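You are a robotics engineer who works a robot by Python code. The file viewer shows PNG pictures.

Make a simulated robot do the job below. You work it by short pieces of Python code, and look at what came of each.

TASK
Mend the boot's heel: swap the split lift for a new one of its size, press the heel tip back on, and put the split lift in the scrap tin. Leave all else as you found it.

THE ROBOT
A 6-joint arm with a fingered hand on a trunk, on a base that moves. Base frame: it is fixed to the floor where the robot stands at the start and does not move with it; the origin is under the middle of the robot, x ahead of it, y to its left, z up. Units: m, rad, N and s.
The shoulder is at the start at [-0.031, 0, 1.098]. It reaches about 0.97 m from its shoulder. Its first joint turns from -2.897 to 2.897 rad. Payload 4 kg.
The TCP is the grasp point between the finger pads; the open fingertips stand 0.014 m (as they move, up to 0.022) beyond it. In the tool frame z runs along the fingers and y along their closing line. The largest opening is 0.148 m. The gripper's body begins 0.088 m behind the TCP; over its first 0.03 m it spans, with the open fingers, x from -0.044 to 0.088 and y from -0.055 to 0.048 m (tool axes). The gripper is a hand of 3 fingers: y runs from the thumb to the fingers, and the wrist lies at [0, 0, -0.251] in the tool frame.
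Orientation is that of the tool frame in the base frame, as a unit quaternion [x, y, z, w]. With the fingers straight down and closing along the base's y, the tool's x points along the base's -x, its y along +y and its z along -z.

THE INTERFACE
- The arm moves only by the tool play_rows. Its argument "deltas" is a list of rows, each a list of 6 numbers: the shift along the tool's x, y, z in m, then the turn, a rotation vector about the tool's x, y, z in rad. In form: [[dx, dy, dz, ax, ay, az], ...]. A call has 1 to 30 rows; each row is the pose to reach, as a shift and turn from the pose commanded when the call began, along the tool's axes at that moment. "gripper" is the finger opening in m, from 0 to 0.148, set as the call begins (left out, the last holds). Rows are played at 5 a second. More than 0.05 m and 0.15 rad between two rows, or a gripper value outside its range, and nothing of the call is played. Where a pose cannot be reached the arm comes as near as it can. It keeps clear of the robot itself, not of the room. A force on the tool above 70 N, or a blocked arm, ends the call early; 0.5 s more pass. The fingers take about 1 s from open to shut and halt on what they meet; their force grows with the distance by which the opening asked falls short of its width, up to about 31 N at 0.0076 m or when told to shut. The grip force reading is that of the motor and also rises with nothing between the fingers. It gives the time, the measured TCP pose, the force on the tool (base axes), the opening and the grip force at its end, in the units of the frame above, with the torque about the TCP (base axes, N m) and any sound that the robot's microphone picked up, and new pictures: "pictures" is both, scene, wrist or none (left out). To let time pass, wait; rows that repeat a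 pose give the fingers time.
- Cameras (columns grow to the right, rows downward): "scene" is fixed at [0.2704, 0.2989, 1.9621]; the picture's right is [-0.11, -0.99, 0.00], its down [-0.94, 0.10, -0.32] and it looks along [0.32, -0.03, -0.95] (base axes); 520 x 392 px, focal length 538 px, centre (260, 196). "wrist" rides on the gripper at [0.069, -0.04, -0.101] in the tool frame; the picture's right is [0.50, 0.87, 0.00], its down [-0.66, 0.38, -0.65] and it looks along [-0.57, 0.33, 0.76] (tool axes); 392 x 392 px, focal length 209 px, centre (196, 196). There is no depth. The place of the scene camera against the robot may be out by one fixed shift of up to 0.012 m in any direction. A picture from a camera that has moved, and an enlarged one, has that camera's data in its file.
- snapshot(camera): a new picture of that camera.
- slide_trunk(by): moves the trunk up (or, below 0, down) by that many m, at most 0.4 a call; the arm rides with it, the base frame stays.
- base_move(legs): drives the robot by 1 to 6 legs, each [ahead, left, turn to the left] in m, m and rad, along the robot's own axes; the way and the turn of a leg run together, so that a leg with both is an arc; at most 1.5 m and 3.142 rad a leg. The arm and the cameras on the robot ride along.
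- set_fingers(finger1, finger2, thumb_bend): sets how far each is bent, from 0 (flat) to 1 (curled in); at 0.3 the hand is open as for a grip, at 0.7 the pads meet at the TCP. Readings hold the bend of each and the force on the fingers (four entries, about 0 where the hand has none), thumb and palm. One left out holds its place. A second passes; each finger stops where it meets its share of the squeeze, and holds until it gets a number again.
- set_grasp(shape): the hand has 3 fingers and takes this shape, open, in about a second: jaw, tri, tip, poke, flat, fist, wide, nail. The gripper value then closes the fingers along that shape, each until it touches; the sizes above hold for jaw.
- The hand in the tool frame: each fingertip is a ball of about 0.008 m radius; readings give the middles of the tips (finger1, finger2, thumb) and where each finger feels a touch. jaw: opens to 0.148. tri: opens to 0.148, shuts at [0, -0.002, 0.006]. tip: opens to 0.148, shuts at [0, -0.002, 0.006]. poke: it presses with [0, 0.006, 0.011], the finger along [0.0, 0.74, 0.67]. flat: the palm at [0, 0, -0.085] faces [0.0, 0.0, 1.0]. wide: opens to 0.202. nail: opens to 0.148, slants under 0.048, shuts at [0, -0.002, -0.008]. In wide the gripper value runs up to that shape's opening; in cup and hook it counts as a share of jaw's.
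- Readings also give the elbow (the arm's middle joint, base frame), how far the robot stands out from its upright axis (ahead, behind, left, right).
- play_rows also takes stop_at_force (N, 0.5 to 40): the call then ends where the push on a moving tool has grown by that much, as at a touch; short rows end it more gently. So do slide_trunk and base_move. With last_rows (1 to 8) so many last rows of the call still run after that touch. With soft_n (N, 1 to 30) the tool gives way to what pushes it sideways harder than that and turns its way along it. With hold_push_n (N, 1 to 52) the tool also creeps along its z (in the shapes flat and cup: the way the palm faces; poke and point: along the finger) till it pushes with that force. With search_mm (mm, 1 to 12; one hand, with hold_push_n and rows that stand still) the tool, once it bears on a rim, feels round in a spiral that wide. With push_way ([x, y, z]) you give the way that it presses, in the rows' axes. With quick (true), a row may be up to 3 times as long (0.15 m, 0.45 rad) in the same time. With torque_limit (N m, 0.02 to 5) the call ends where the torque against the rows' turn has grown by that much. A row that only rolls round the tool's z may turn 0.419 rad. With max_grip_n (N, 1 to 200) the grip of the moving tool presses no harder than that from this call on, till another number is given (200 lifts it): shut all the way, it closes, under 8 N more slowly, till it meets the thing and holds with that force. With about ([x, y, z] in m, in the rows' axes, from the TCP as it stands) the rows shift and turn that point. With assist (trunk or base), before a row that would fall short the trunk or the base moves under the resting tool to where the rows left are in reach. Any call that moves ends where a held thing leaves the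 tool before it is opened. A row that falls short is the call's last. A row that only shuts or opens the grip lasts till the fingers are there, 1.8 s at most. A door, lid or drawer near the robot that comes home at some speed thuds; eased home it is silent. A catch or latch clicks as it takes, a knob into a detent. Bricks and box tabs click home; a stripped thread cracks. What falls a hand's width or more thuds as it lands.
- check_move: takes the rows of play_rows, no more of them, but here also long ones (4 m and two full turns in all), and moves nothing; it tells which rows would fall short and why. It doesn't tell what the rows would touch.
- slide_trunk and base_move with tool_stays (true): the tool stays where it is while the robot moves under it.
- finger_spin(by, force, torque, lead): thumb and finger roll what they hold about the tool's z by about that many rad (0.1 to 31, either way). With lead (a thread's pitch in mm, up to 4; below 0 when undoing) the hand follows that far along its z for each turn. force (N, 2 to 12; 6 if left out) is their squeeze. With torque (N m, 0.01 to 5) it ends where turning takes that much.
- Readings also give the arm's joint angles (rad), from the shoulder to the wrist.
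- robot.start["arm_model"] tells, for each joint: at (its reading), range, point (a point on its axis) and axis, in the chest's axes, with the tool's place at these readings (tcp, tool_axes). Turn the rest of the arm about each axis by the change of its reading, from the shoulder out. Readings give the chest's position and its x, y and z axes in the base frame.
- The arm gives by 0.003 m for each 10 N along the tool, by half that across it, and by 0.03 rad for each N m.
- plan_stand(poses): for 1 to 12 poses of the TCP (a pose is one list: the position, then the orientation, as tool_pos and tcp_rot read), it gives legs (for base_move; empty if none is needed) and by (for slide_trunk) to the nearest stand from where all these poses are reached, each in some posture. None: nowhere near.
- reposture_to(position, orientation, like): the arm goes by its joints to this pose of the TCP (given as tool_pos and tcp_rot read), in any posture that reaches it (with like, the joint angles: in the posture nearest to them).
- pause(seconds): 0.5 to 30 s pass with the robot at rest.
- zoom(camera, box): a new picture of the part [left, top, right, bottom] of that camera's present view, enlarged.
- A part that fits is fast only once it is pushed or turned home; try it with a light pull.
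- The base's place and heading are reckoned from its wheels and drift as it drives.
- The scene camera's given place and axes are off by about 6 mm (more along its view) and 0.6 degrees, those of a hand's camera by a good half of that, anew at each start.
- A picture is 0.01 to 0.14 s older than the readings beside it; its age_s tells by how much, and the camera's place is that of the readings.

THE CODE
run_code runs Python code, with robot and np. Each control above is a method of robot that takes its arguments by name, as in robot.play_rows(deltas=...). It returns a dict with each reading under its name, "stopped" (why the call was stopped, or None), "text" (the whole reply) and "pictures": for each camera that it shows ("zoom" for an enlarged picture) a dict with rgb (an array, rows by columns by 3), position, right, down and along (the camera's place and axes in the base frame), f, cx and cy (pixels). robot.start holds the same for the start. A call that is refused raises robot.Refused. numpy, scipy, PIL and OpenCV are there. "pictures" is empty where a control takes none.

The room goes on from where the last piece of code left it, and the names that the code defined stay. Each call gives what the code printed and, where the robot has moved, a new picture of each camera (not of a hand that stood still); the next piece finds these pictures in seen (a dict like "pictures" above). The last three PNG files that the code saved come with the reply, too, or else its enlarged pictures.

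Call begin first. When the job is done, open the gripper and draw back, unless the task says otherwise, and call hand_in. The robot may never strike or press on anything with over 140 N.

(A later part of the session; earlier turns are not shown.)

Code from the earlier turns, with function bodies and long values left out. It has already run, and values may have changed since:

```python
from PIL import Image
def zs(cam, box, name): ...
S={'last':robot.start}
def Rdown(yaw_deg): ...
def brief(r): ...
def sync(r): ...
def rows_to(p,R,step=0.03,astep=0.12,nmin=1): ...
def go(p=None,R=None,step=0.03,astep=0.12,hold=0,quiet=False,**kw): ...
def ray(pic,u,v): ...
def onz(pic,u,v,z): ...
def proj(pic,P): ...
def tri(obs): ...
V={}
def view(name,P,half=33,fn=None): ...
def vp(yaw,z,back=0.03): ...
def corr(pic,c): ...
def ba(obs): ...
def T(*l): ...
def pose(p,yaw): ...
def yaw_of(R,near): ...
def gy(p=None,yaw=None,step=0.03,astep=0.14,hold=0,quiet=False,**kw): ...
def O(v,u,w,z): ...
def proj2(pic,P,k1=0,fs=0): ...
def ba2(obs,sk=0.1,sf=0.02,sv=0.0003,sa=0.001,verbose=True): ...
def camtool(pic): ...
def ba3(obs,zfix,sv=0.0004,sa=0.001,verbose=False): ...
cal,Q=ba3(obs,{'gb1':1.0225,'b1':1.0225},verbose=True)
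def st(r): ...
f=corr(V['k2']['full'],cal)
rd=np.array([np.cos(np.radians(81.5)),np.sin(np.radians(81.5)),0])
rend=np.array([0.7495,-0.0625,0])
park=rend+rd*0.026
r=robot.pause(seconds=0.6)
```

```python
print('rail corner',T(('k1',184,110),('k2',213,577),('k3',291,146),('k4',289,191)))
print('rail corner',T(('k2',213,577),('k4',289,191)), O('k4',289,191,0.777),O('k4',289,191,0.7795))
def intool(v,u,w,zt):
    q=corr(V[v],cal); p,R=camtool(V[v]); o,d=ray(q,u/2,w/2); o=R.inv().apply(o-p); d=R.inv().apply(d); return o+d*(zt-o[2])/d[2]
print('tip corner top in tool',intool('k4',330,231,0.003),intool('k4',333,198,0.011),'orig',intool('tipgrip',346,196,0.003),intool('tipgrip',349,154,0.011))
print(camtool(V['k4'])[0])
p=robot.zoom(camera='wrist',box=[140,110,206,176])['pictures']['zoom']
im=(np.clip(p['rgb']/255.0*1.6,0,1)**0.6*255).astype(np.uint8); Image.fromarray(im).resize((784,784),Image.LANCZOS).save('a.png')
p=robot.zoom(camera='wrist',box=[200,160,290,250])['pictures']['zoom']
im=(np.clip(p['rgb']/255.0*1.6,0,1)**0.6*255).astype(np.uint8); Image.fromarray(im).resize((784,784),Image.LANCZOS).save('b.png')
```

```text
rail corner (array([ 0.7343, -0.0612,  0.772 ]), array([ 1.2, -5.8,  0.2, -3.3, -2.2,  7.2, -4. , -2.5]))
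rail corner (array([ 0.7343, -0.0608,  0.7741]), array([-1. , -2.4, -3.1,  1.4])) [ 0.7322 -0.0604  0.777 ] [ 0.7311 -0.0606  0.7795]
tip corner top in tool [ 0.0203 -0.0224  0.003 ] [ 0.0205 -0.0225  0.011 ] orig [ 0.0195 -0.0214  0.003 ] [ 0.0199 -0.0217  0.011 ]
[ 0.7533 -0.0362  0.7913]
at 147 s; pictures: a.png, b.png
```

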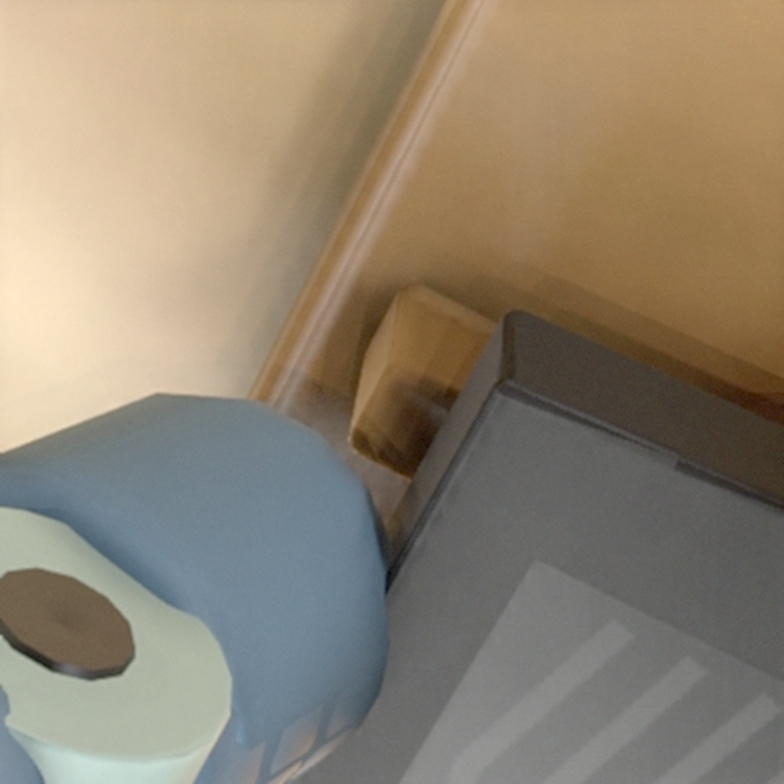

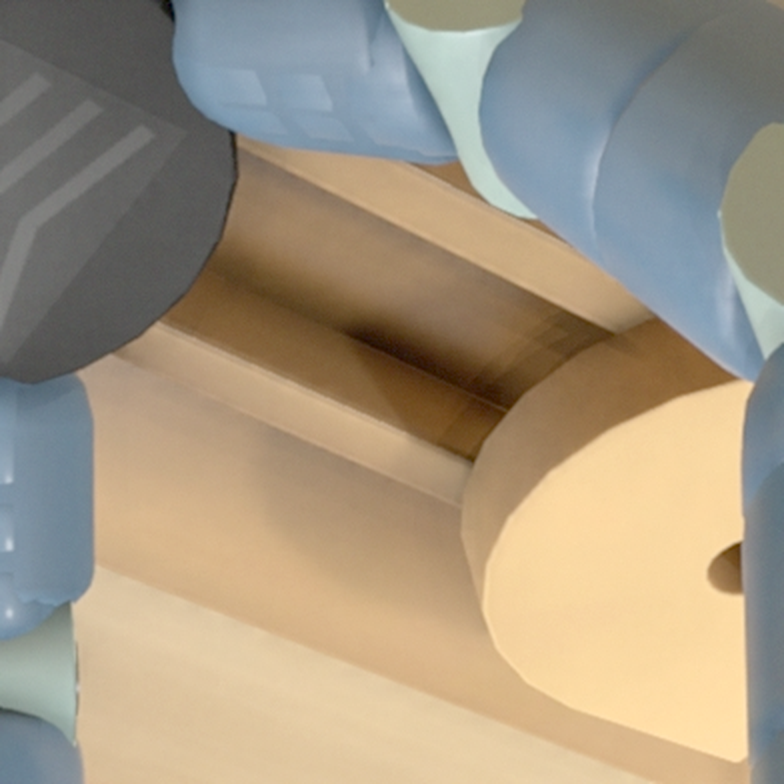

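```python
V['k5']=robot.zoom(camera='wrist',box=[140,110,206,176])['pictures']['zoom']
V['k6']=robot.zoom(camera='wrist',box=[200,160,290,250])['pictures']['zoom']
print('inner top',T(('k1',173,147),('k2',239,591),('k5',350,440)))
for z in (0.777,0.779,0.781):
    a=O('k5',350,440,z); b=O('k5',393,372,z); print(z,a,b,[O('k5',410,286,z-h).round(4) for h in (0.008,0.010,0.012)])
print([ (h,O('k6',470,461,0.779),O('k6',505,408,0.779-h)) for h in (0.008,0.01,0.012)])
r=gy(S['p']*[0,0,1]+park+[0,0,-0.001],-8.5,hold=3); st(r)
```

```text
inner top (array([ 0.7401, -0.0607,  0.7782]), array([-0. ,  1.5, -0.5,  0.2,  1.1, -1.6]))
0.777 [ 0.741  -0.0606  0.777 ] [ 0.7364 -0.0597  0.777 ] [array([ 0.7353, -0.0597,  0.769 ]), array([ 0.7363, -0.0596,  0.767 ]), array([ 0.7372, -0.0594,  0.765 ])]
0.779 [ 0.7399 -0.0608  0.779 ] [ 0.7354 -0.0598  0.779 ] [array([ 0.7344, -0.0599,  0.771 ]), array([ 0.7353, -0.0597,  0.769 ]), array([ 0.7363, -0.0596,  0.767 ])]
0.781 [ 0.7388 -0.0609  0.781 ] [ 0.7344 -0.06    0.781 ] [array([ 0.7334, -0.06  ,  0.773 ]), array([ 0.7344, -0.0599,  0.771 ]), array([ 0.7353, -0.0597,  0.769 ])]
[(0.008, array([0.7715, 0.0196, 0.779 ]), array([0.7705, 0.0248, 0.771 ])), (0.01, array([0.7715, 0.0196, 0.779 ]), array([0.772 , 0.0263, 0.769 ])), (0.012, array([0.7715, 0.0196, 0.779 ]), array([0.7735, 0.0278, 0.767 ]))]
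t 148.4 stop None p [0.7517, -0.0366, 0.791] ypr [-8.6  -0.12 -0.11] F [1.9, -1.2, 2.9] M [-0.08, 0.01, 0.04] w 0.0369 g 19.8 ff [18.5, 18.1, 0.0, 0.0, 21.7, 0.0]
   mf [1.17, -0.63, 2.13] touch [[0.0168, 0.0088, 0.0054], [-0.0192, 0.009, 0.0038], [0.0, -0.0224, 0.0061]] tips [[0.0212, 0.0123, 0.0047], [-0.0233, 0.0119, 0.0045], [-0.0003, -0.0264, 0.0062]] []
at 148 s; pictures: scene, wrist, 175_zoom.png, 176_zoom.png
```

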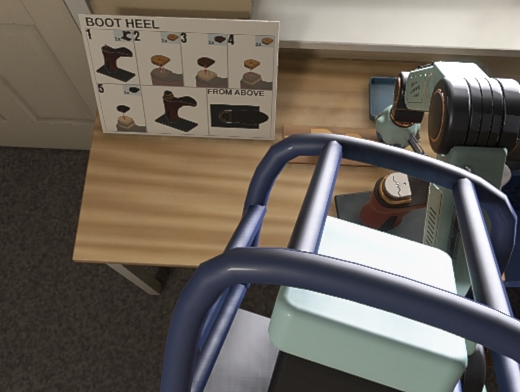

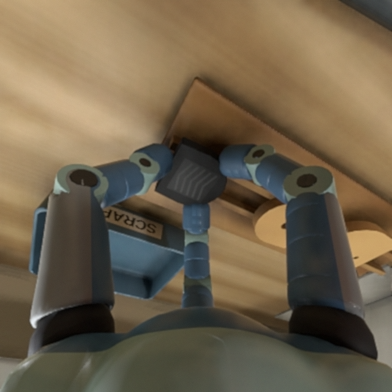

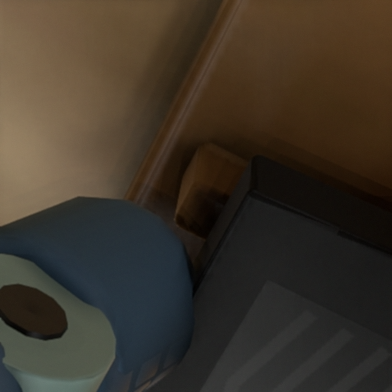

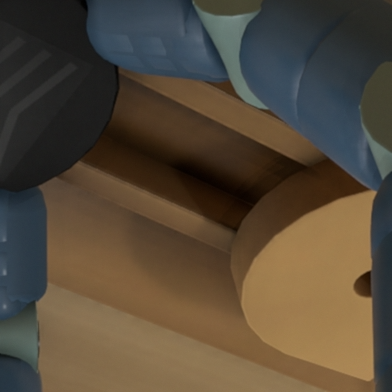

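```python
r=gy(S['p']+[0,0,0.0005],-8.5,hold=1)
park_cmd=S['p'].copy(); print(park_cmd)
r=gy(None,-8.5,gripper=0.046,hold=5); st(r)
r=gy(None,-8.5,gripper=0.058,hold=3); st(r)
view('k7',park+[0,0,0.785],70,'a.png')
r=gy(park+[0,0,0.84],-8.5,step=0.01,hold=1)
view('k8',park+[0,0,0.785],50,'b.png')
```

```text
t 149.1 stop None p [0.7516, -0.0367, 0.7912] ypr [-8.6  -0.11  0.01] F [0.1, -0.4, 1.1] M [-0.01, 0.04, -0.01] w 0.0369 g 20.0 ff [18.8, 17.6, 0.1, 0.0, 21.5, 0.1]
[ 0.7533 -0.0368  0.7903]
t 151.1 stop None p [0.7517, -0.0366, 0.791] ypr [-8.6  -0.11  0.01] F [0.1, 0.3, 0.5] M [-0.02, 0.0, 0.01] w 0.0456 g 0.0 ff [0.0, 0.1, 0.1, 0.0, 0.0, 0.1]
   mf [0.15, 0.07, 0.32] touch None tips [[0.0258, 0.0148, 0.0063], [-0.0273, 0.0146, 0.0063], [-0.0001, -0.0316, 0.0061]] []
t 152.3 stop None p [0.7517, -0.0366, 0.791] ypr [-8.6  -0.11  0.01] F [-0.3, 0.4, -0.6] M [-0.03, 0.03, 0.01] w 0.0576 g 0.0 ff [0.0, 0.0, 0.0, 0.0, 0.1, 0.1]
   mf [0.02, 0.02, 0.07] touch None tips [[0.0324, 0.0178, 0.0063], [-0.0318, 0.0183, 0.0065], [-0.0001, -0.0371, 0.0049]] []
t 153.7 stop None p [0.753, -0.0365, 0.8408] ypr [-8.6  -0.23  0.02] F [-0.1, 0.5, 0.0] M [0.0, -0.01, 0.01] w 0.0576 g 0.1 ff [0.1, 0.0, 0.0, 0.0, 0.1, 0.0]
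at 154 s; pictures: scene, wrist, a.png, b.png
```

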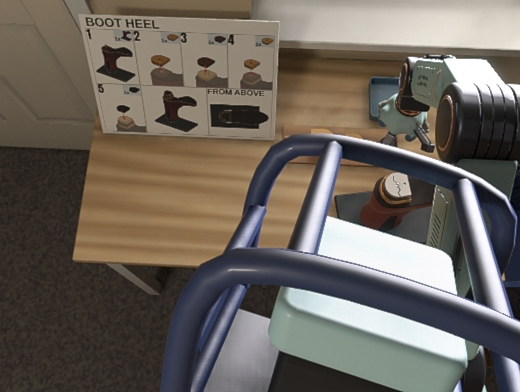

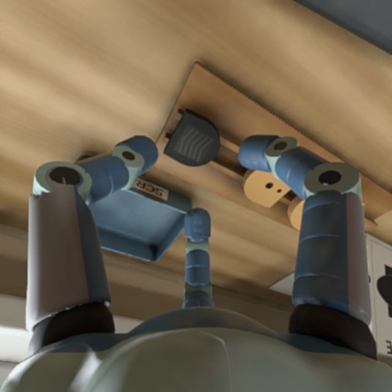

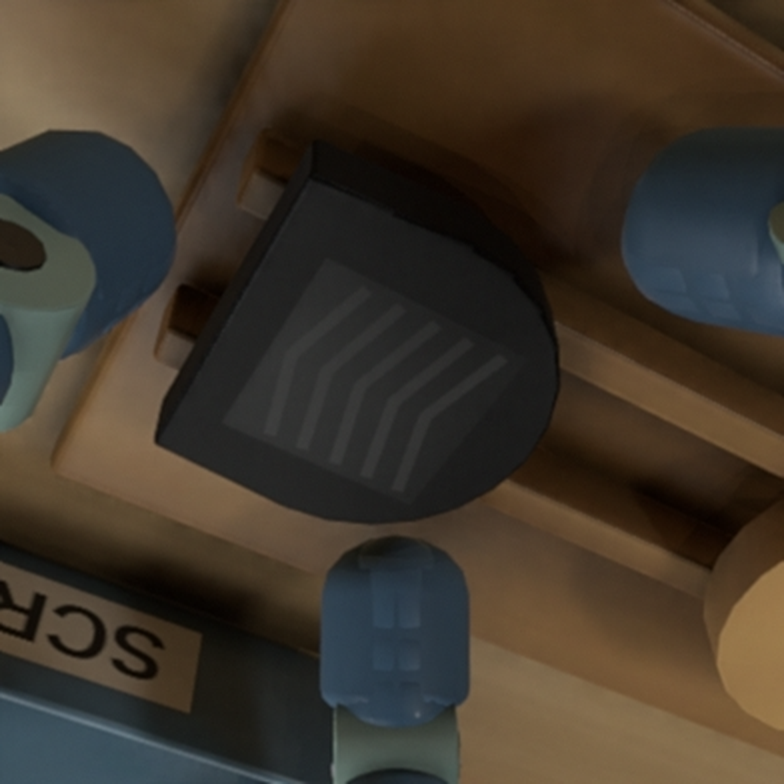

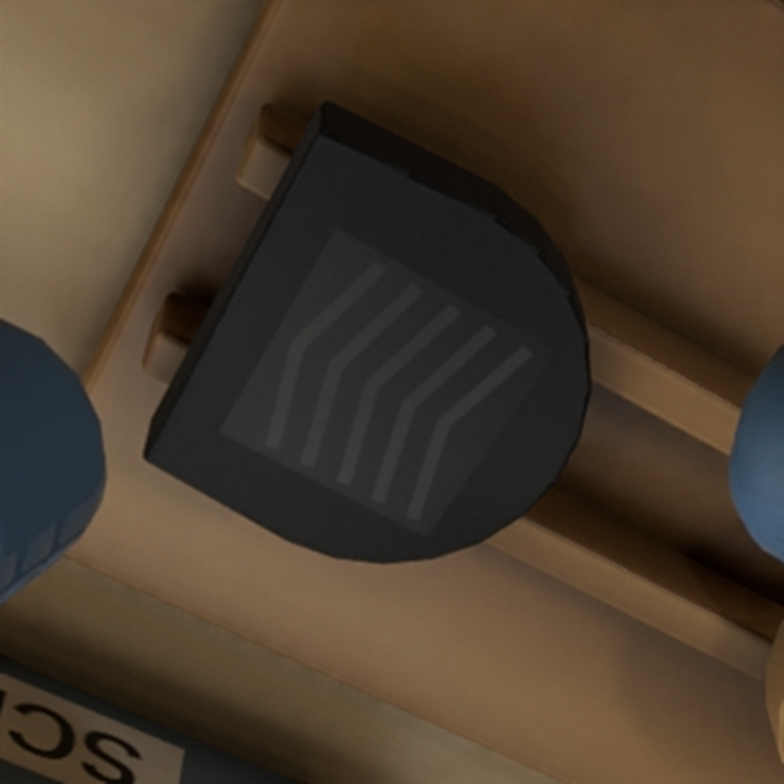

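```python
r=gy([0.755,-0.03,1.10],-8.5)
r=gy([0.5767,0.0248,1.10],1.4,gripper=0.08)
G=np.array([0.5767,0.024,1.0145])
r=gy([0.5767,0.0248,1.05],-88.6,hold=3); view('e2',G,60,'a.png')
r=gy([0.5767,0.0248,1.05],1.4,hold=3); view('e3',G,60,'b.png')
```

```text
t 156.0 stop None p [0.7545, -0.0305, 1.1011] ypr [-8.6  -0.11  0.01] F [0.7, 0.1, -0.4] M [-0.04, 0.02, 0.02] w 0.0576 g 0.0 ff [0.0, 0.0, 0.1, 0.1, 0.0, 0.1]
t 157.8 stop None p [0.5759, 0.0247, 1.0993] ypr [ 1.38 -0.    0.11] F [0.4, -0.4, -0.4] M [-0.03, 0.01, 0.0] w 0.0794 g 0.1 ff [0.0, 0.1, 0.0, 0.0, 0.0, 0.0]
t 160.8 stop None p [0.5761, 0.0245, 1.0511] ypr [-88.62   0.24  -0.08] F [0.0, 0.2, 0.8] M [0.01, 0.01, -0.02] w 0.0794 g 0.1 ff [0.0, 0.1, 0.1, 0.0, 0.0, 0.0]
t 163.9 stop None p [0.576, 0.0249, 1.0511] ypr [1.6  0.11 0.  ] F [0.1, -0.8, 0.0] M [-0.04, 0.0, -0.01] w 0.0794 g 0.1 ff [0.0, 0.1, 0.1, 0.0, 0.0, 0.0]
at 164 s; pictures: scene, wrist, a.png, b.png
```

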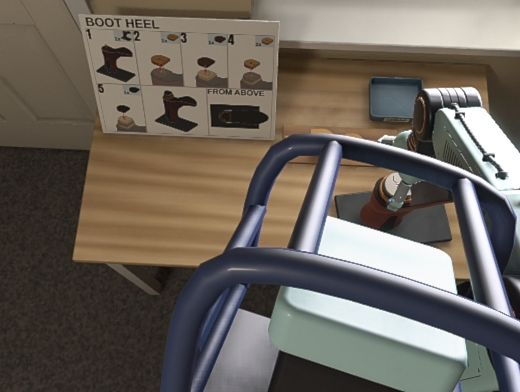

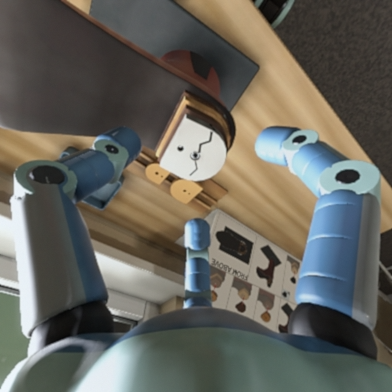

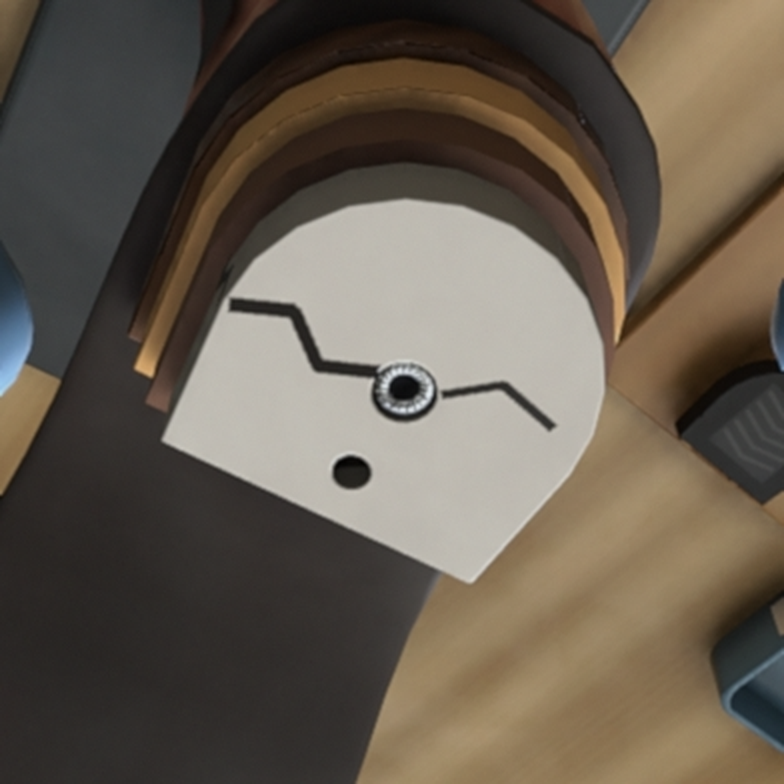

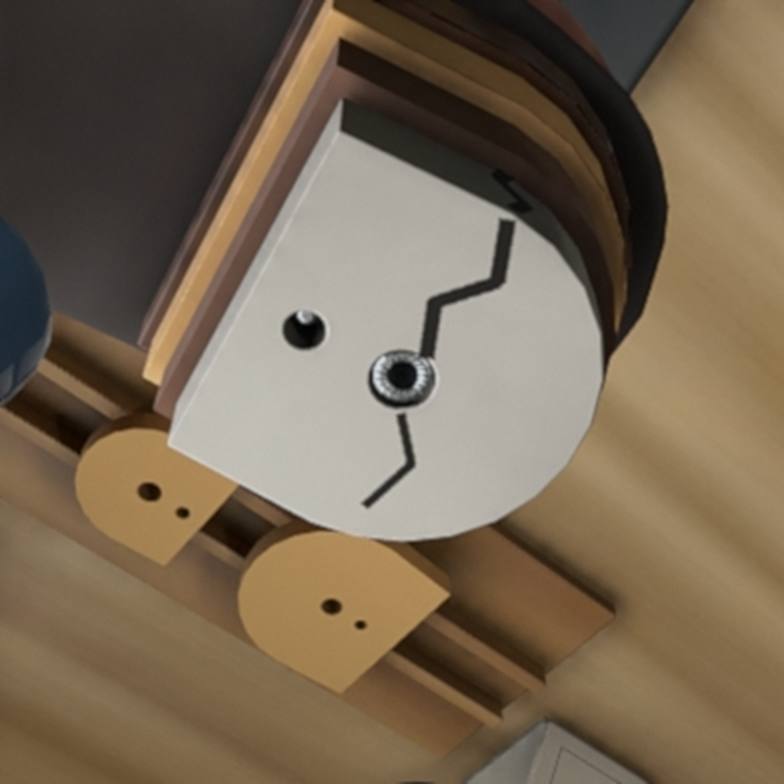

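```python
N=T(('e1',322,35),('e2',161,440),('e3',340,133)); F=T(('e1',105,513),('e2',472,584),('e3',167,444))
print('N',N,'\nF',F, np.linalg.norm(N[0]-F[0]), np.degrees(np.arctan2(*(F[0]-N[0])[1::-1])))
print('tube',T(('e1',405,409),('e2',404,387),('e3',402,375)))
print('hole',T(('e1',406,413),('e2',405,391),('e3',403,379)))
print('small hole',T(('e1',279,338),('e2',351,472),('e3',304,329)))
for v,pts in {'e2':[(405,199),(583,298),(272,244)],'e3':[(602,400),(400,542),(560,258),(545,500)]}.items():
    for u,w in pts: print(v,O(v,u,w,1.0145))
r=gy([0.5767,0.0248,1.04],1.4,gripper=0.062,hold=3)
r=gy([0.5767,0.0248,1.0172],1.4,step=0.003,stop_at_force=3)
r=gy(None,1.4,gripper=0.0,max_grip_n=4,hold=10); st(r)
view('greygrip',G,66,'a.png'); print(camtool(V['greygrip'])[0],S['p'])
```

```text
N (array([0.555 , 0.0023, 1.0124]), array([-0.8, -2.7, -0.3, -1.1, -0.5,  2.5])) 
F (array([0.6001, 0.0034, 1.012 ]), array([-1.2, -1.5, -0.4, -1.2, -0.1,  1.9])) 0.0450981192323631 1.3736081564778297
tube (array([0.577 , 0.0234, 1.011 ]), array([-0.2, -1.9, -0.2, -1. , -0.7,  1.8]))
hole (array([0.577 , 0.0235, 1.0119]), array([-0.3, -1.9, -0.4, -1.3, -0.8,  2.1]))
small hole (array([0.5773, 0.0102, 1.012 ]), array([-0.8, -2.5, -0.2, -1.2, -0.5,  2.4]))
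e2 [0.5641 0.0442 1.0145]
e2 [0.5871 0.045  1.0145]
e2 [0.5544 0.0324 1.0145]
e3 [0.5651 0.0443 1.0145]
e3 [0.5957 0.0348 1.0145]
e3 [0.553  0.0294 1.0145]
e3 [0.5805 0.047  1.0145]
t 165.2 stop None p [0.5756, 0.024, 1.0398] ypr [1.6  0.11 0.  ] F [0.1, -0.6, 0.0] M [0.03, 0.01, 0.02] w 0.0604 g 0.1 ff [0.1, 0.0, 0.0, 0.2, 0.1, 0.0]
t 167.1 stop None p [0.5755, 0.0235, 1.017] ypr [1.6  0.23 0.  ] F [0.0, 0.2, -0.2] M [0.0, 0.01, -0.01] w 0.0614 g 0.1 ff [0.1, 0.0, 0.1, 0.1, 0.0, 0.1]
t 170.1 stop None p [0.5755, 0.0235, 1.0173] ypr [1.6  0.11 0.  ] F [-0.7, -0.5, 0.1] M [0.01, -0.02, 0.0] w 0.0427 g 3.8 ff [2.7, 3.0, 0.0, 0.0, 3.3, 0.0]
   mf [0.12, 0.04, 0.06] touch [[0.0195, 0.0107, 0.0063], [-0.0212, 0.0112, 0.0058], [0.0003, -0.0218, 0.0064]] tips [[0.0253, 0.0146, 0.0062], [-0.0259, 0.015, 0.0058], [-0.0002, -0.0284, 0.0064]] []
[0.5757 0.0258 1.0173] [0.5767 0.0248 1.0172]
at 170 s; pictures: scene, wrist, a.png
```

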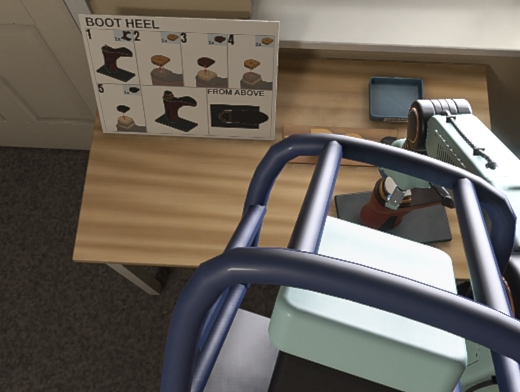

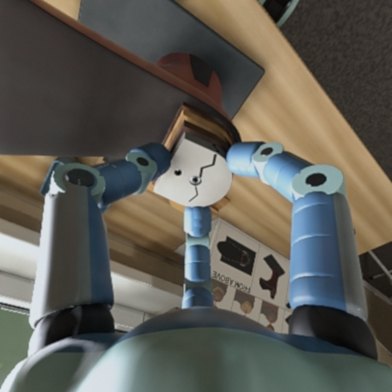

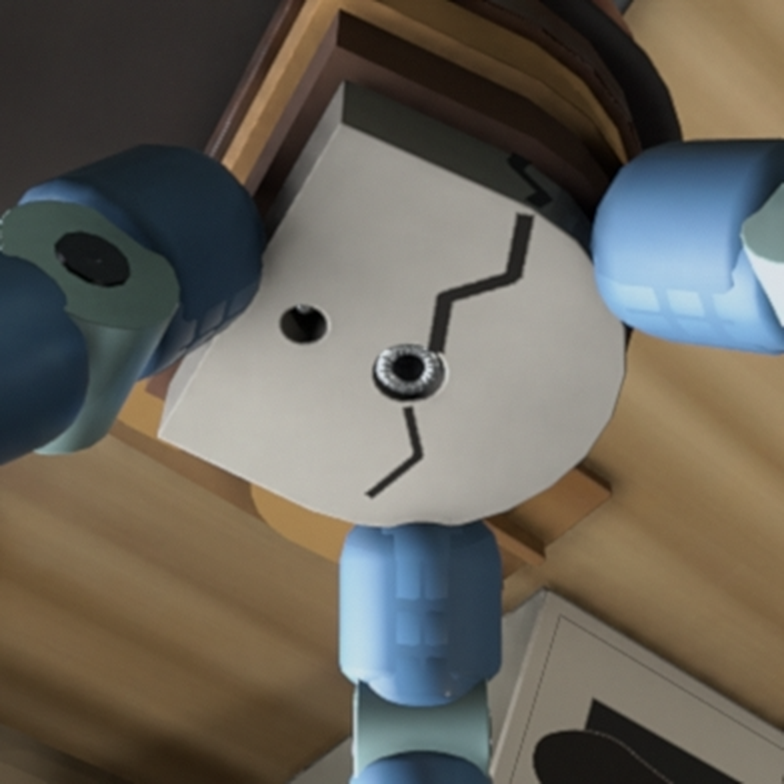

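```python
r=gy(None,1.4,gripper=0.0,max_grip_n=10,hold=4); st(r)
view('greygrip2',G,66)
for i in range(8):
    r=gy(S['p']+[0,0,0.002],1.4,hold=2,quiet=True)
    print(i,S['p'][2].round(4),r['tool_pos'],r.get('mean force'),r['gripper_width'],r['finger forces'],r['stopped'],[l for l in r['text'].split('\n') if 'heard' in l])
    if r['stopped'] or r['mean force'][2]<-12: break
view('grey_up',S['p']+[0,0,-0.005],66,'a.png')
```

```text
t 171.2 stop None p [0.5755, 0.0235, 1.0173] ypr [1.6  0.11 0.  ] F [-0.1, 0.3, 0.0] M [0.03, -0.01, 0.0] w 0.0416 g 9.3 ff [8.3, 8.2, 0.1, 0.1, 8.9, 0.0]
   mf [-0.13, 0.0, 0.11] touch [[0.0202, 0.0113, 0.0059], [-0.0209, 0.0119, 0.006], [0.0003, -0.0222, 0.0061]] tips [[0.0237, 0.015, 0.0056], [-0.0257, 0.0159, 0.0048], [-0.0012, -0.0278, 0.0061]] []
0 1.0192 [0.5763, 0.0234, 1.0194] [0.0, -0.01, -0.19] 0.0416 [8.2, 8.0, 0.0, 0.1, 8.8, 0.0] None []
1 1.0212 [0.5759, 0.0233, 1.0232] [0.14, -0.35, -0.66] 0.0416 [8.3, 8.1, 0.1, 0.0, 8.9, 0.0] None []
2 1.0232 [0.5764, 0.0237, 1.0251] [0.12, 0.07, 0.09] 0.0422 [8.7, 8.5, 0.0, 0.0, 9.4, 0.1] None []
3 1.0252 [0.5762, 0.0231, 1.0257] [0.08, 0.11, 0.45] 0.0422 [8.5, 8.5, 0.1, 0.0, 9.5, 0.0] None []
4 1.0272 [0.5762, 0.0241, 1.0273] [-0.28, -0.06, -0.53] 0.0422 [8.7, 8.4, 0.1, 0.0, 9.3, 0.0] None []
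5 1.0292 [0.5754, 0.0239, 1.0292] [-0.29, -0.15, 0.47] 0.0423 [8.6, 7.8, 0.1, 0.1, 9.0, 0.0] None []
6 1.0312 [0.5758, 0.0243, 1.0313] [-0.1, 0.2, -0.3] 0.0423 [8.6, 7.7, 0.1, 0.0, 9.0, 0.0] None []
7 1.0332 [0.5753, 0.0239, 1.0341] [0.12, 0.33, -0.05] 0.0423 [8.6, 7.8, 0.0, 0.0, 9.0, 0.0] None []
at 177 s; pictures: scene, wrist, a.png
```

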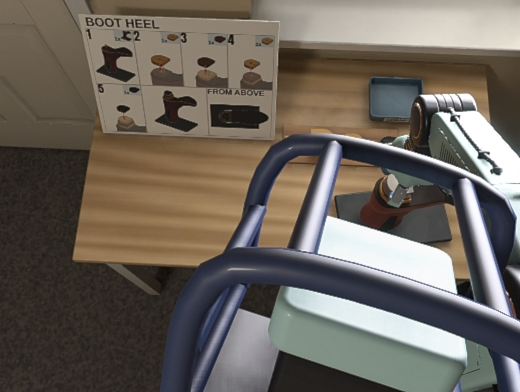

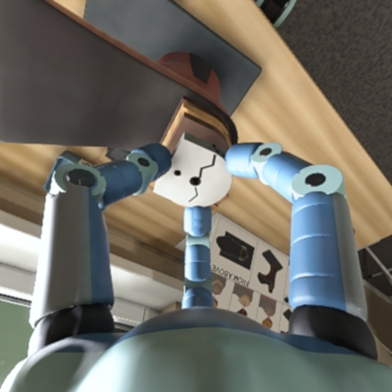

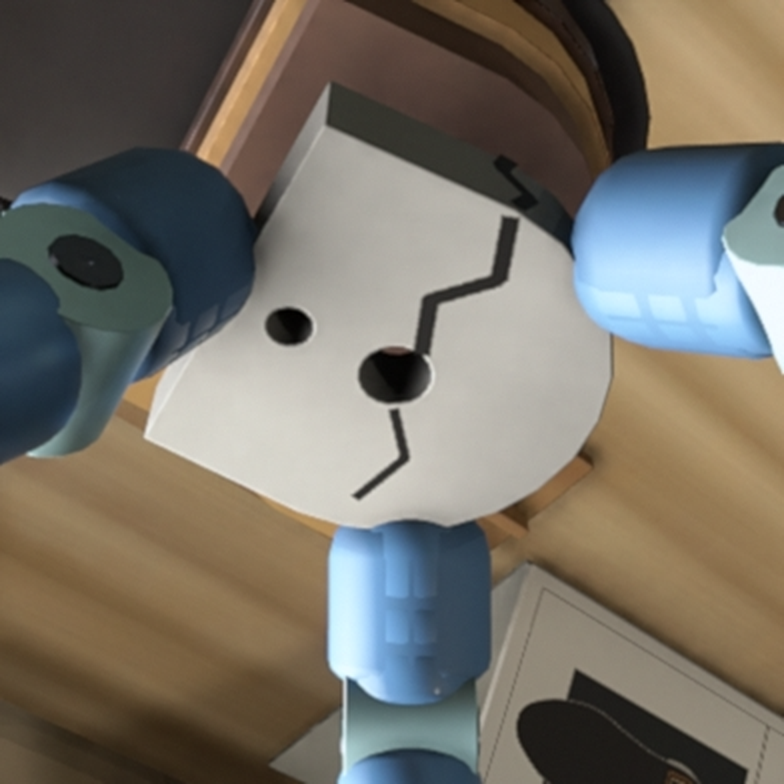

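```python
BOX=[130,116,262,248]
def inhand(name,fn=None):
    z=robot.zoom(camera='wrist',box=BOX)['pictures']['zoom']; V[name]=z
    if fn: Image.fromarray(z['rgb']).resize((784,784),Image.LANCZOS).save(fn)
    return z
inhand('grey_hover')
r=gy([0.5767,0.0248,1.06],1.4,step=0.008)
r=gy([0.60,0.04,1.08],1.4,hold=3)
view('b1',np.array([0.5767,0.024,1.005]),45,'a.png')
r=gy([0.75,-0.02,1.10],-8.5)
tin=np.array([0.8745,-0.079,0])
r=gy([0.87,-0.06,1.0],-8.5)
r=gy([0.90,-0.05,0.89],-8.5,hold=3); print(r['elbow'])
view('n1',tin+[0,0,0.78],110,'b.png')
r=gy([0.89,-0.11,0.89],-98.5,hold=3); print(r['elbow'])
view('n2',tin+[0,0,0.78],110,'c.png')
```

```text
t 178.3 stop None p [0.5764, 0.024, 1.0598] ypr [1.6  0.11 0.  ] F [0.1, 0.3, 0.0] M [0.01, -0.01, -0.01] w 0.0423 g 9.9 ff [8.5, 7.7, 0.1, 0.0, 9.1, 0.0]
t 179.4 stop None p [0.5999, 0.0392, 1.0804] ypr [1.6  0.11 0.  ] F [0.1, -0.5, 0.3] M [0.01, 0.01, 0.02] w 0.0423 g 9.7 ff [8.1, 8.0, 0.0, 0.0, 9.5, 0.0]
t 181.1 stop None p [0.7494, -0.0194, 1.1011] ypr [-8.49  0.12  0.11] F [-0.2, 0.9, -0.3] M [0.02, 0.0, 0.0] w 0.042 g 10.1 ff [7.8, 8.1, 0.0, 0.0, 9.3, 0.1]
t 182.7 stop None p [0.869, -0.0607, 1.001] ypr [-8.49  0.12  0.11] F [0.8, -0.4, -0.7] M [0.0, -0.03, 0.01] w 0.042 g 10.3 ff [7.7, 8.2, 0.0, 0.1, 9.3, 0.1]
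t 184.2 stop None p [0.8992, -0.05, 0.8891] ypr [-8.49  0.01  0.11] F [-0.2, -0.8, -0.7] M [-0.01, 0.01, 0.0] w 0.042 g 10.1 ff [7.7, 8.3, 0.0, 0.0, 9.1, 0.1]
[0.5866, -0.0044, 1.2835]
t 187.3 stop None p [0.8884, -0.1117, 0.8902] ypr [-98.44   0.16  -0.01] F [-0.4, -0.7, -1.1] M [0.03, 0.0, -0.04] w 0.0418 g 9.8 ff [7.8, 8.4, 0.0, 0.1, 8.9, 0.0]
[0.5849, -0.0313, 1.2829]
at 187 s; pictures: scene, wrist, a.png, b.png, c.png
```

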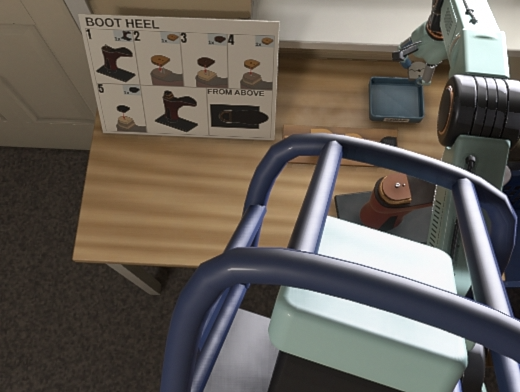

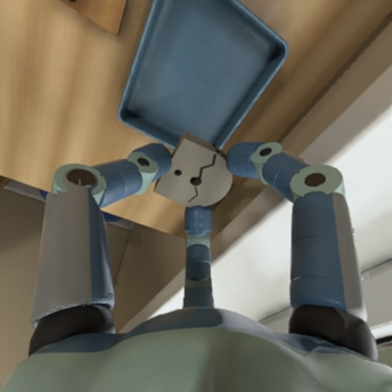

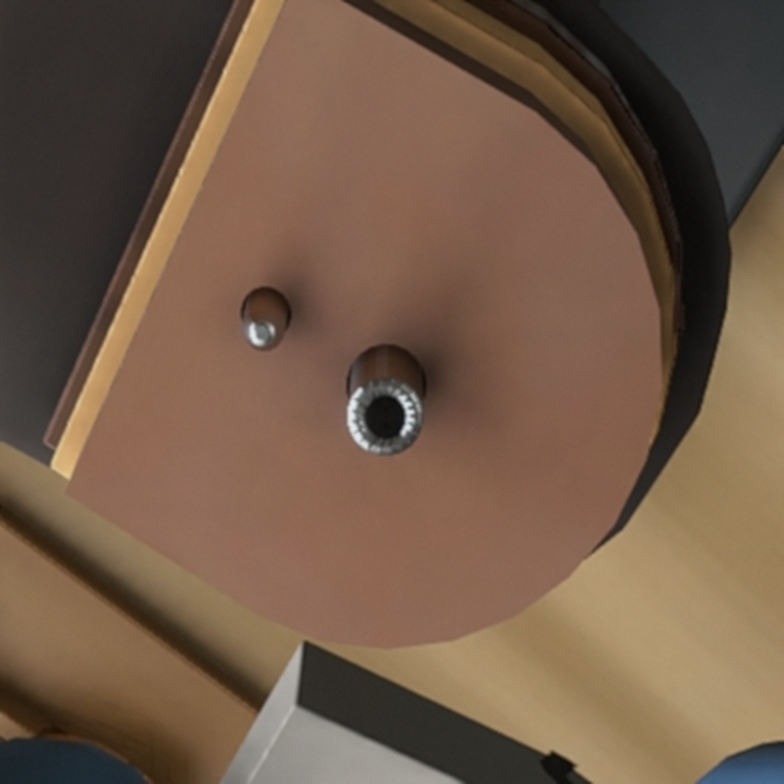

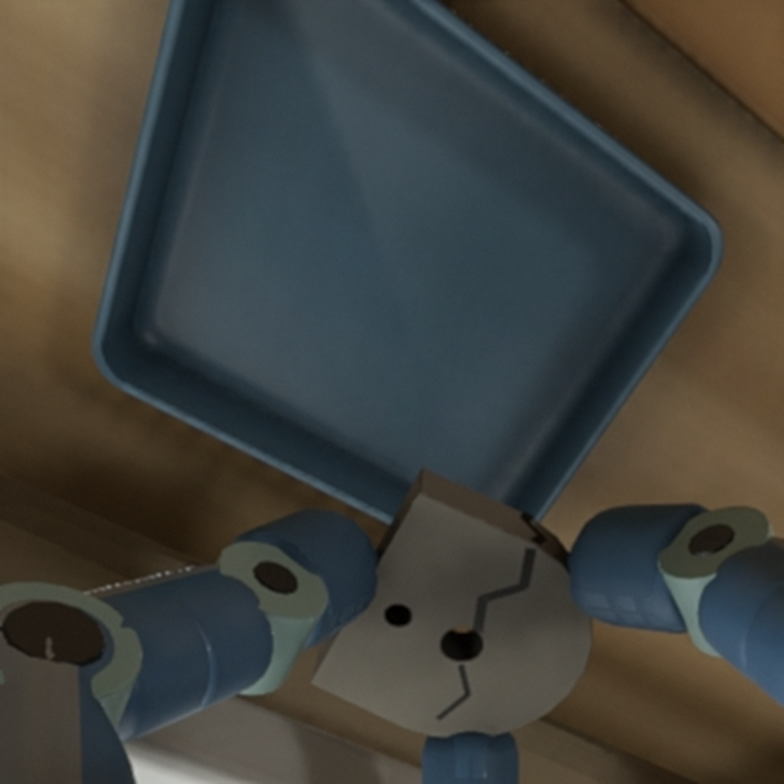

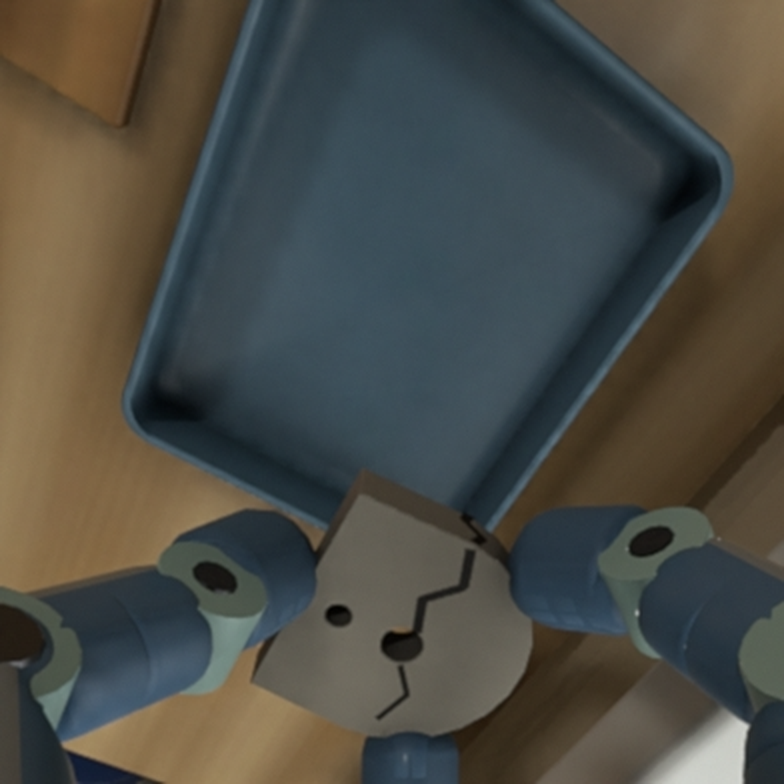

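```python
for z in (0.785,0.79,0.795):
    print(z,'near-left',O('n1',717,240,z),'far-right',O('n1',99,365,z),'| near-right',O('n2',129,415,z),'far-left',O('n2',728,172,z))
    print('   near edge',O('n1',560,100,z),O('n2',200,170,z),' far edge',O('n1',260,457,z),O('n2',600,385,z))
z=0.79
cen=(O('n1',717,240,z)+O('n1',99,365,z)+O('n2',129,415,z)+O('n2',728,172,z))/4; print(cen)
tin=cen*[1,1,0]
r=gy(tin+[0,0,0.86],-8.5)
r=gy(tin+[0,0,0.815],-8.5,step=0.012,hold=1,pictures='wrist')
Image.fromarray(r['pictures']['wrist']['rgb']).resize((784,784),Image.LANCZOS).save('a.png')
r=gy(tin+[0,0,0.770],-8.5,step=0.002,stop_at_force=2.0); st(r); print(r['elbow'])
```

```text
0.785 near-left [ 0.8324 -0.0103  0.785 ] far-right [ 0.9189 -0.1494  0.785 ] | near-right [ 0.8148 -0.134   0.785 ] far-left [ 0.9357 -0.0256  0.785 ]
   near edge [ 0.8225 -0.0583  0.785 ] [ 0.8218 -0.0705  0.785 ]  far edge [ 0.9286 -0.1036  0.785 ] [ 0.9336 -0.0781  0.785 ]
0.79 near-left [ 0.8321 -0.012   0.79  ] far-right [ 0.9166 -0.1478  0.79  ] | near-right [ 0.8158 -0.1316  0.79  ] far-left [ 0.9339 -0.0258  0.79  ]
   near edge [ 0.8225 -0.0588  0.79  ] [ 0.8226 -0.0696  0.79  ]  far edge [ 0.926  -0.1031  0.79  ] [ 0.9318 -0.0771  0.79  ]
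0.795 near-left [ 0.8319 -0.0137  0.795 ] far-right [ 0.9143 -0.1462  0.795 ] | near-right [ 0.8168 -0.1293  0.795 ] far-left [ 0.932 -0.026  0.795]
   near edge [ 0.8225 -0.0594  0.795 ] [ 0.8235 -0.0688  0.795 ]  far edge [ 0.9235 -0.1026  0.795 ] [ 0.93  -0.076  0.795]
[ 0.8746 -0.0793  0.79  ]
t 190.1 stop None p [0.8738, -0.0804, 0.8597] ypr [-8.38  0.13  0.22] F [-0.3, 0.8, -0.1] M [-0.02, 0.01, 0.03] w 0.0418 g 10.2 ff [7.5, 8.5, 0.0, 0.0, 9.4, 0.0]
t 191.3 stop None p [0.8729, -0.0802, 0.815] ypr [-8.49  0.25  0.33] F [-0.4, 0.3, -0.2] M [-0.01, 0.01, -0.01] w 0.042 g 10.0 ff [7.5, 8.3, 0.0, 0.1, 9.6, 0.1]
t 195.8 stop stopped in row 20: the force on the tool changed by as much as was asked; the commanded pose now lies on the row's line, as far along as the tool got p [0.8727, -0.0819, 0.7788] ypr [-8.49  0.13  0.22] F [0.3, 0.7, 0.6] M [-0.03, 0.02, 0.01] w 0.042 g 10.1 ff [8.1, 7.7, 0.0, 0.0, 10.5, 0.1]
   mf None touch [[0.0197, 0.0102, 0.005], [-0.0206, 0.0115, 0.005], [0.0, -0.0232, 0.0067]] tips [[0.0232, 0.0129, 0.0049], [-0.0239, 0.014, 0.0047], [-0.0005, -0.0271, 0.0056]] []
[0.6031, -0.0231, 1.2395]
at 196 s; pictures: scene, wrist, a.png
```

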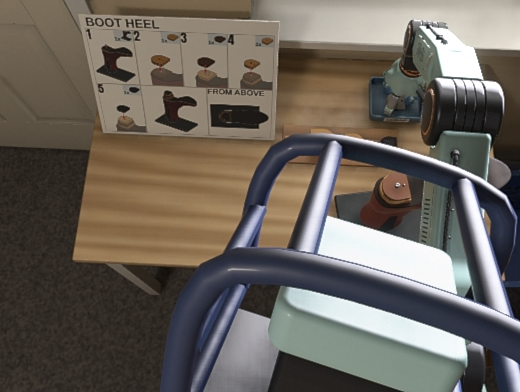

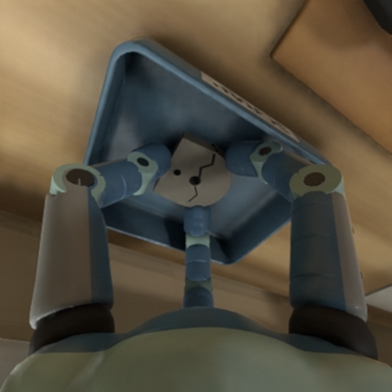

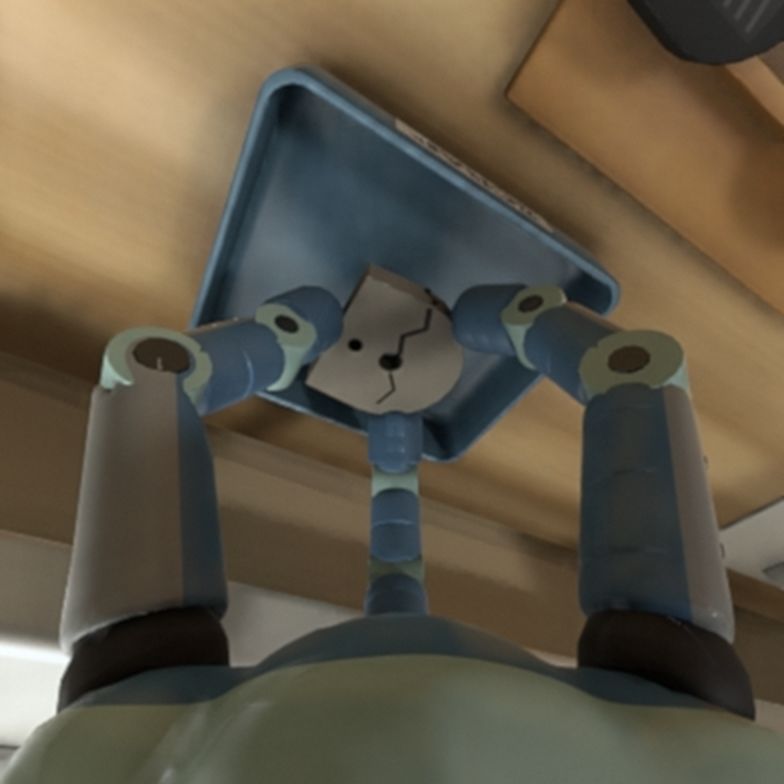

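```python
r=gy(S['p']+[0,0,0.001],-8.5,gripper=0.051,hold=6); st(r)
r=gy(S['p']*[1,1,0]+[0,0,0.81],-8.5,step=0.005,stop_at_force=3); st(r)
r=gy(S['p']*[1,1,0]+[0,0,0.88],-8.5,hold=1)
view('n3',tin+[0,0,0.78],80,'a.png')
```

```text
t 197.3 stop None p [0.8742, -0.0816, 0.7779] ypr [-8.49  0.1  -0.24] F [-0.4, 0.4, 0.6] M [-0.03, -0.01, 0.01] w 0.0488 g 0.1 ff [0.5, 0.0, 0.1, 0.0, 0.1, 0.0]
   mf [-0.01, 0.14, 0.2] touch None tips [[0.0276, 0.0147, 0.0052], [-0.0283, 0.0158, 0.0045], [0.0, -0.0311, 0.0059]] []
t 199.2 stop None p [0.8726, -0.0813, 0.8115] ypr [-8.49  0.1  -0.24] F [-0.4, -0.5, 0.1] M [0.02, 0.03, 0.02] w 0.0504 g 0.1 ff [0.0, 0.1, 0.0, 0.1, 0.0, 0.0]
   mf None touch None tips [[0.029, 0.0154, 0.0064], [-0.0296, 0.0166, 0.0056], [-0.0004, -0.0332, 0.0058]] []
t 200.3 stop None p [0.8743, -0.0809, 0.8818] ypr [-8.49 -0.02 -0.23] F [-0.7, -0.6, -0.1] M [-0.03, 0.01, -0.02] w 0.0504 g 0.1 ff [0.0, 0.0, 0.0, 0.1, 0.0, 0.1]
at 200 s; pictures: scene, wrist, a.png
```

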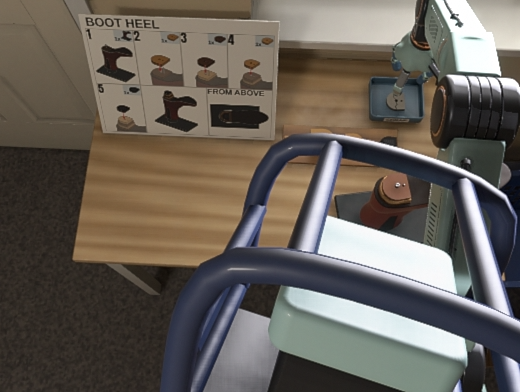

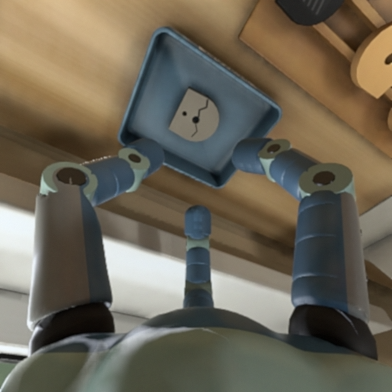

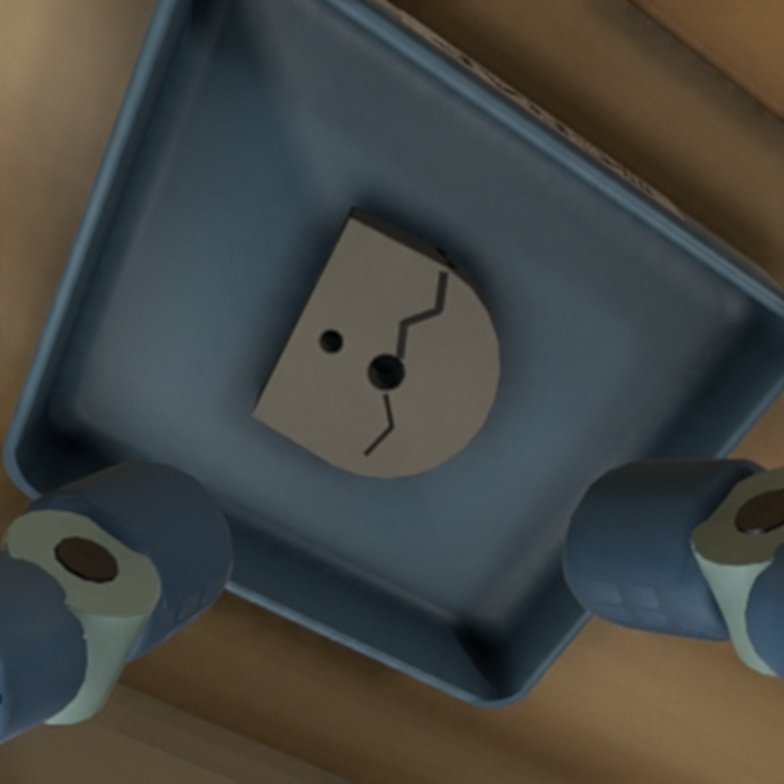

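```python
sH=np.array([0.7652,0.0425,0]); sC=sH-rd*0.0014
r=gy([0.78,0.03,0.88],-100,gripper=0.07)
r=gy(sC+[0,0,0.835],-188.3,hold=2)
view('s1',sC+[0,0.01,0.789],70,'a.png')
r=gy(sC+[0,0,0.815],-188.3,gripper=0.006,hold=6)
r=gy(sC+[0,0,0.798],-188.3,step=0.001,stop_at_force=1.5); st(r)
r=gy(S['p']*[0,0,1]+sC+[0,0,-0.0008],-188.3,hold=3); st(r)
```

```text
t 203.2 stop None p [0.7814, 0.0331, 0.88] ypr [-100.14   -0.15    0.18] F [0.7, -0.1, 1.2] M [0.03, -0.01, -0.04] w 0.0693 g 0.0 ff [0.0, 0.0, 0.1, 0.1, 0.0, 0.0]
t 206.0 stop None p [0.7673, 0.0413, 0.8348] ypr [171.62  -0.21   0.25] F [0.6, 0.4, -0.8] M [-0.02, 0.02, -0.02] w 0.0693 g 0.1 ff [0.0, 0.0, 0.0, 0.1, 0.0, 0.0]
t 207.9 stop None p [0.7647, 0.0422, 0.8134] ypr [171.74   0.02   0.34] F [-0.9, 0.0, -0.4] M [0.02, 0.01, -0.02] w 0.0097 g 7.0 ff [0.1, 0.0, 0.0, 0.0, 0.0, 0.0]
t 210.8 stop stopped in row 12: the force on the tool changed by as much as was asked; the commanded pose now lies on the row's line, as far along as the tool got p [0.766, 0.0439, 0.8037] ypr [171.74   0.02   0.34] F [-0.2, 0.4, 0.1] M [0.0, -0.02, -0.01] w 0.0062 g 0.1 ff [0.0, 0.1, 0.0, 0.1, 0.5, 0.0]
   mf None touch [None, None, [0.0013, -0.0121, 0.0155]] tips [[0.0085, 0.0047, 0.0055], [-0.0091, 0.005, 0.0059], [0.0, -0.0113, 0.0061]] []
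t 211.7 stop None p [0.7651, 0.0391, 0.8056] ypr [171.85  -0.13  -0.22] F [-0.2, 0.3, 0.6] M [0.01, -0.02, -0.01] w 0.006 g 0.1 ff [0.1, 0.0, 0.1, 0.0, 0.0, 0.0]
   mf [-0.07, 0.29, 0.1] touch None tips [[0.0085, 0.0047, 0.0055], [-0.0091, 0.005, 0.0059], [0.0, -0.0113, 0.0061]] []
at 212 s; pictures: scene, wrist, a.png
```

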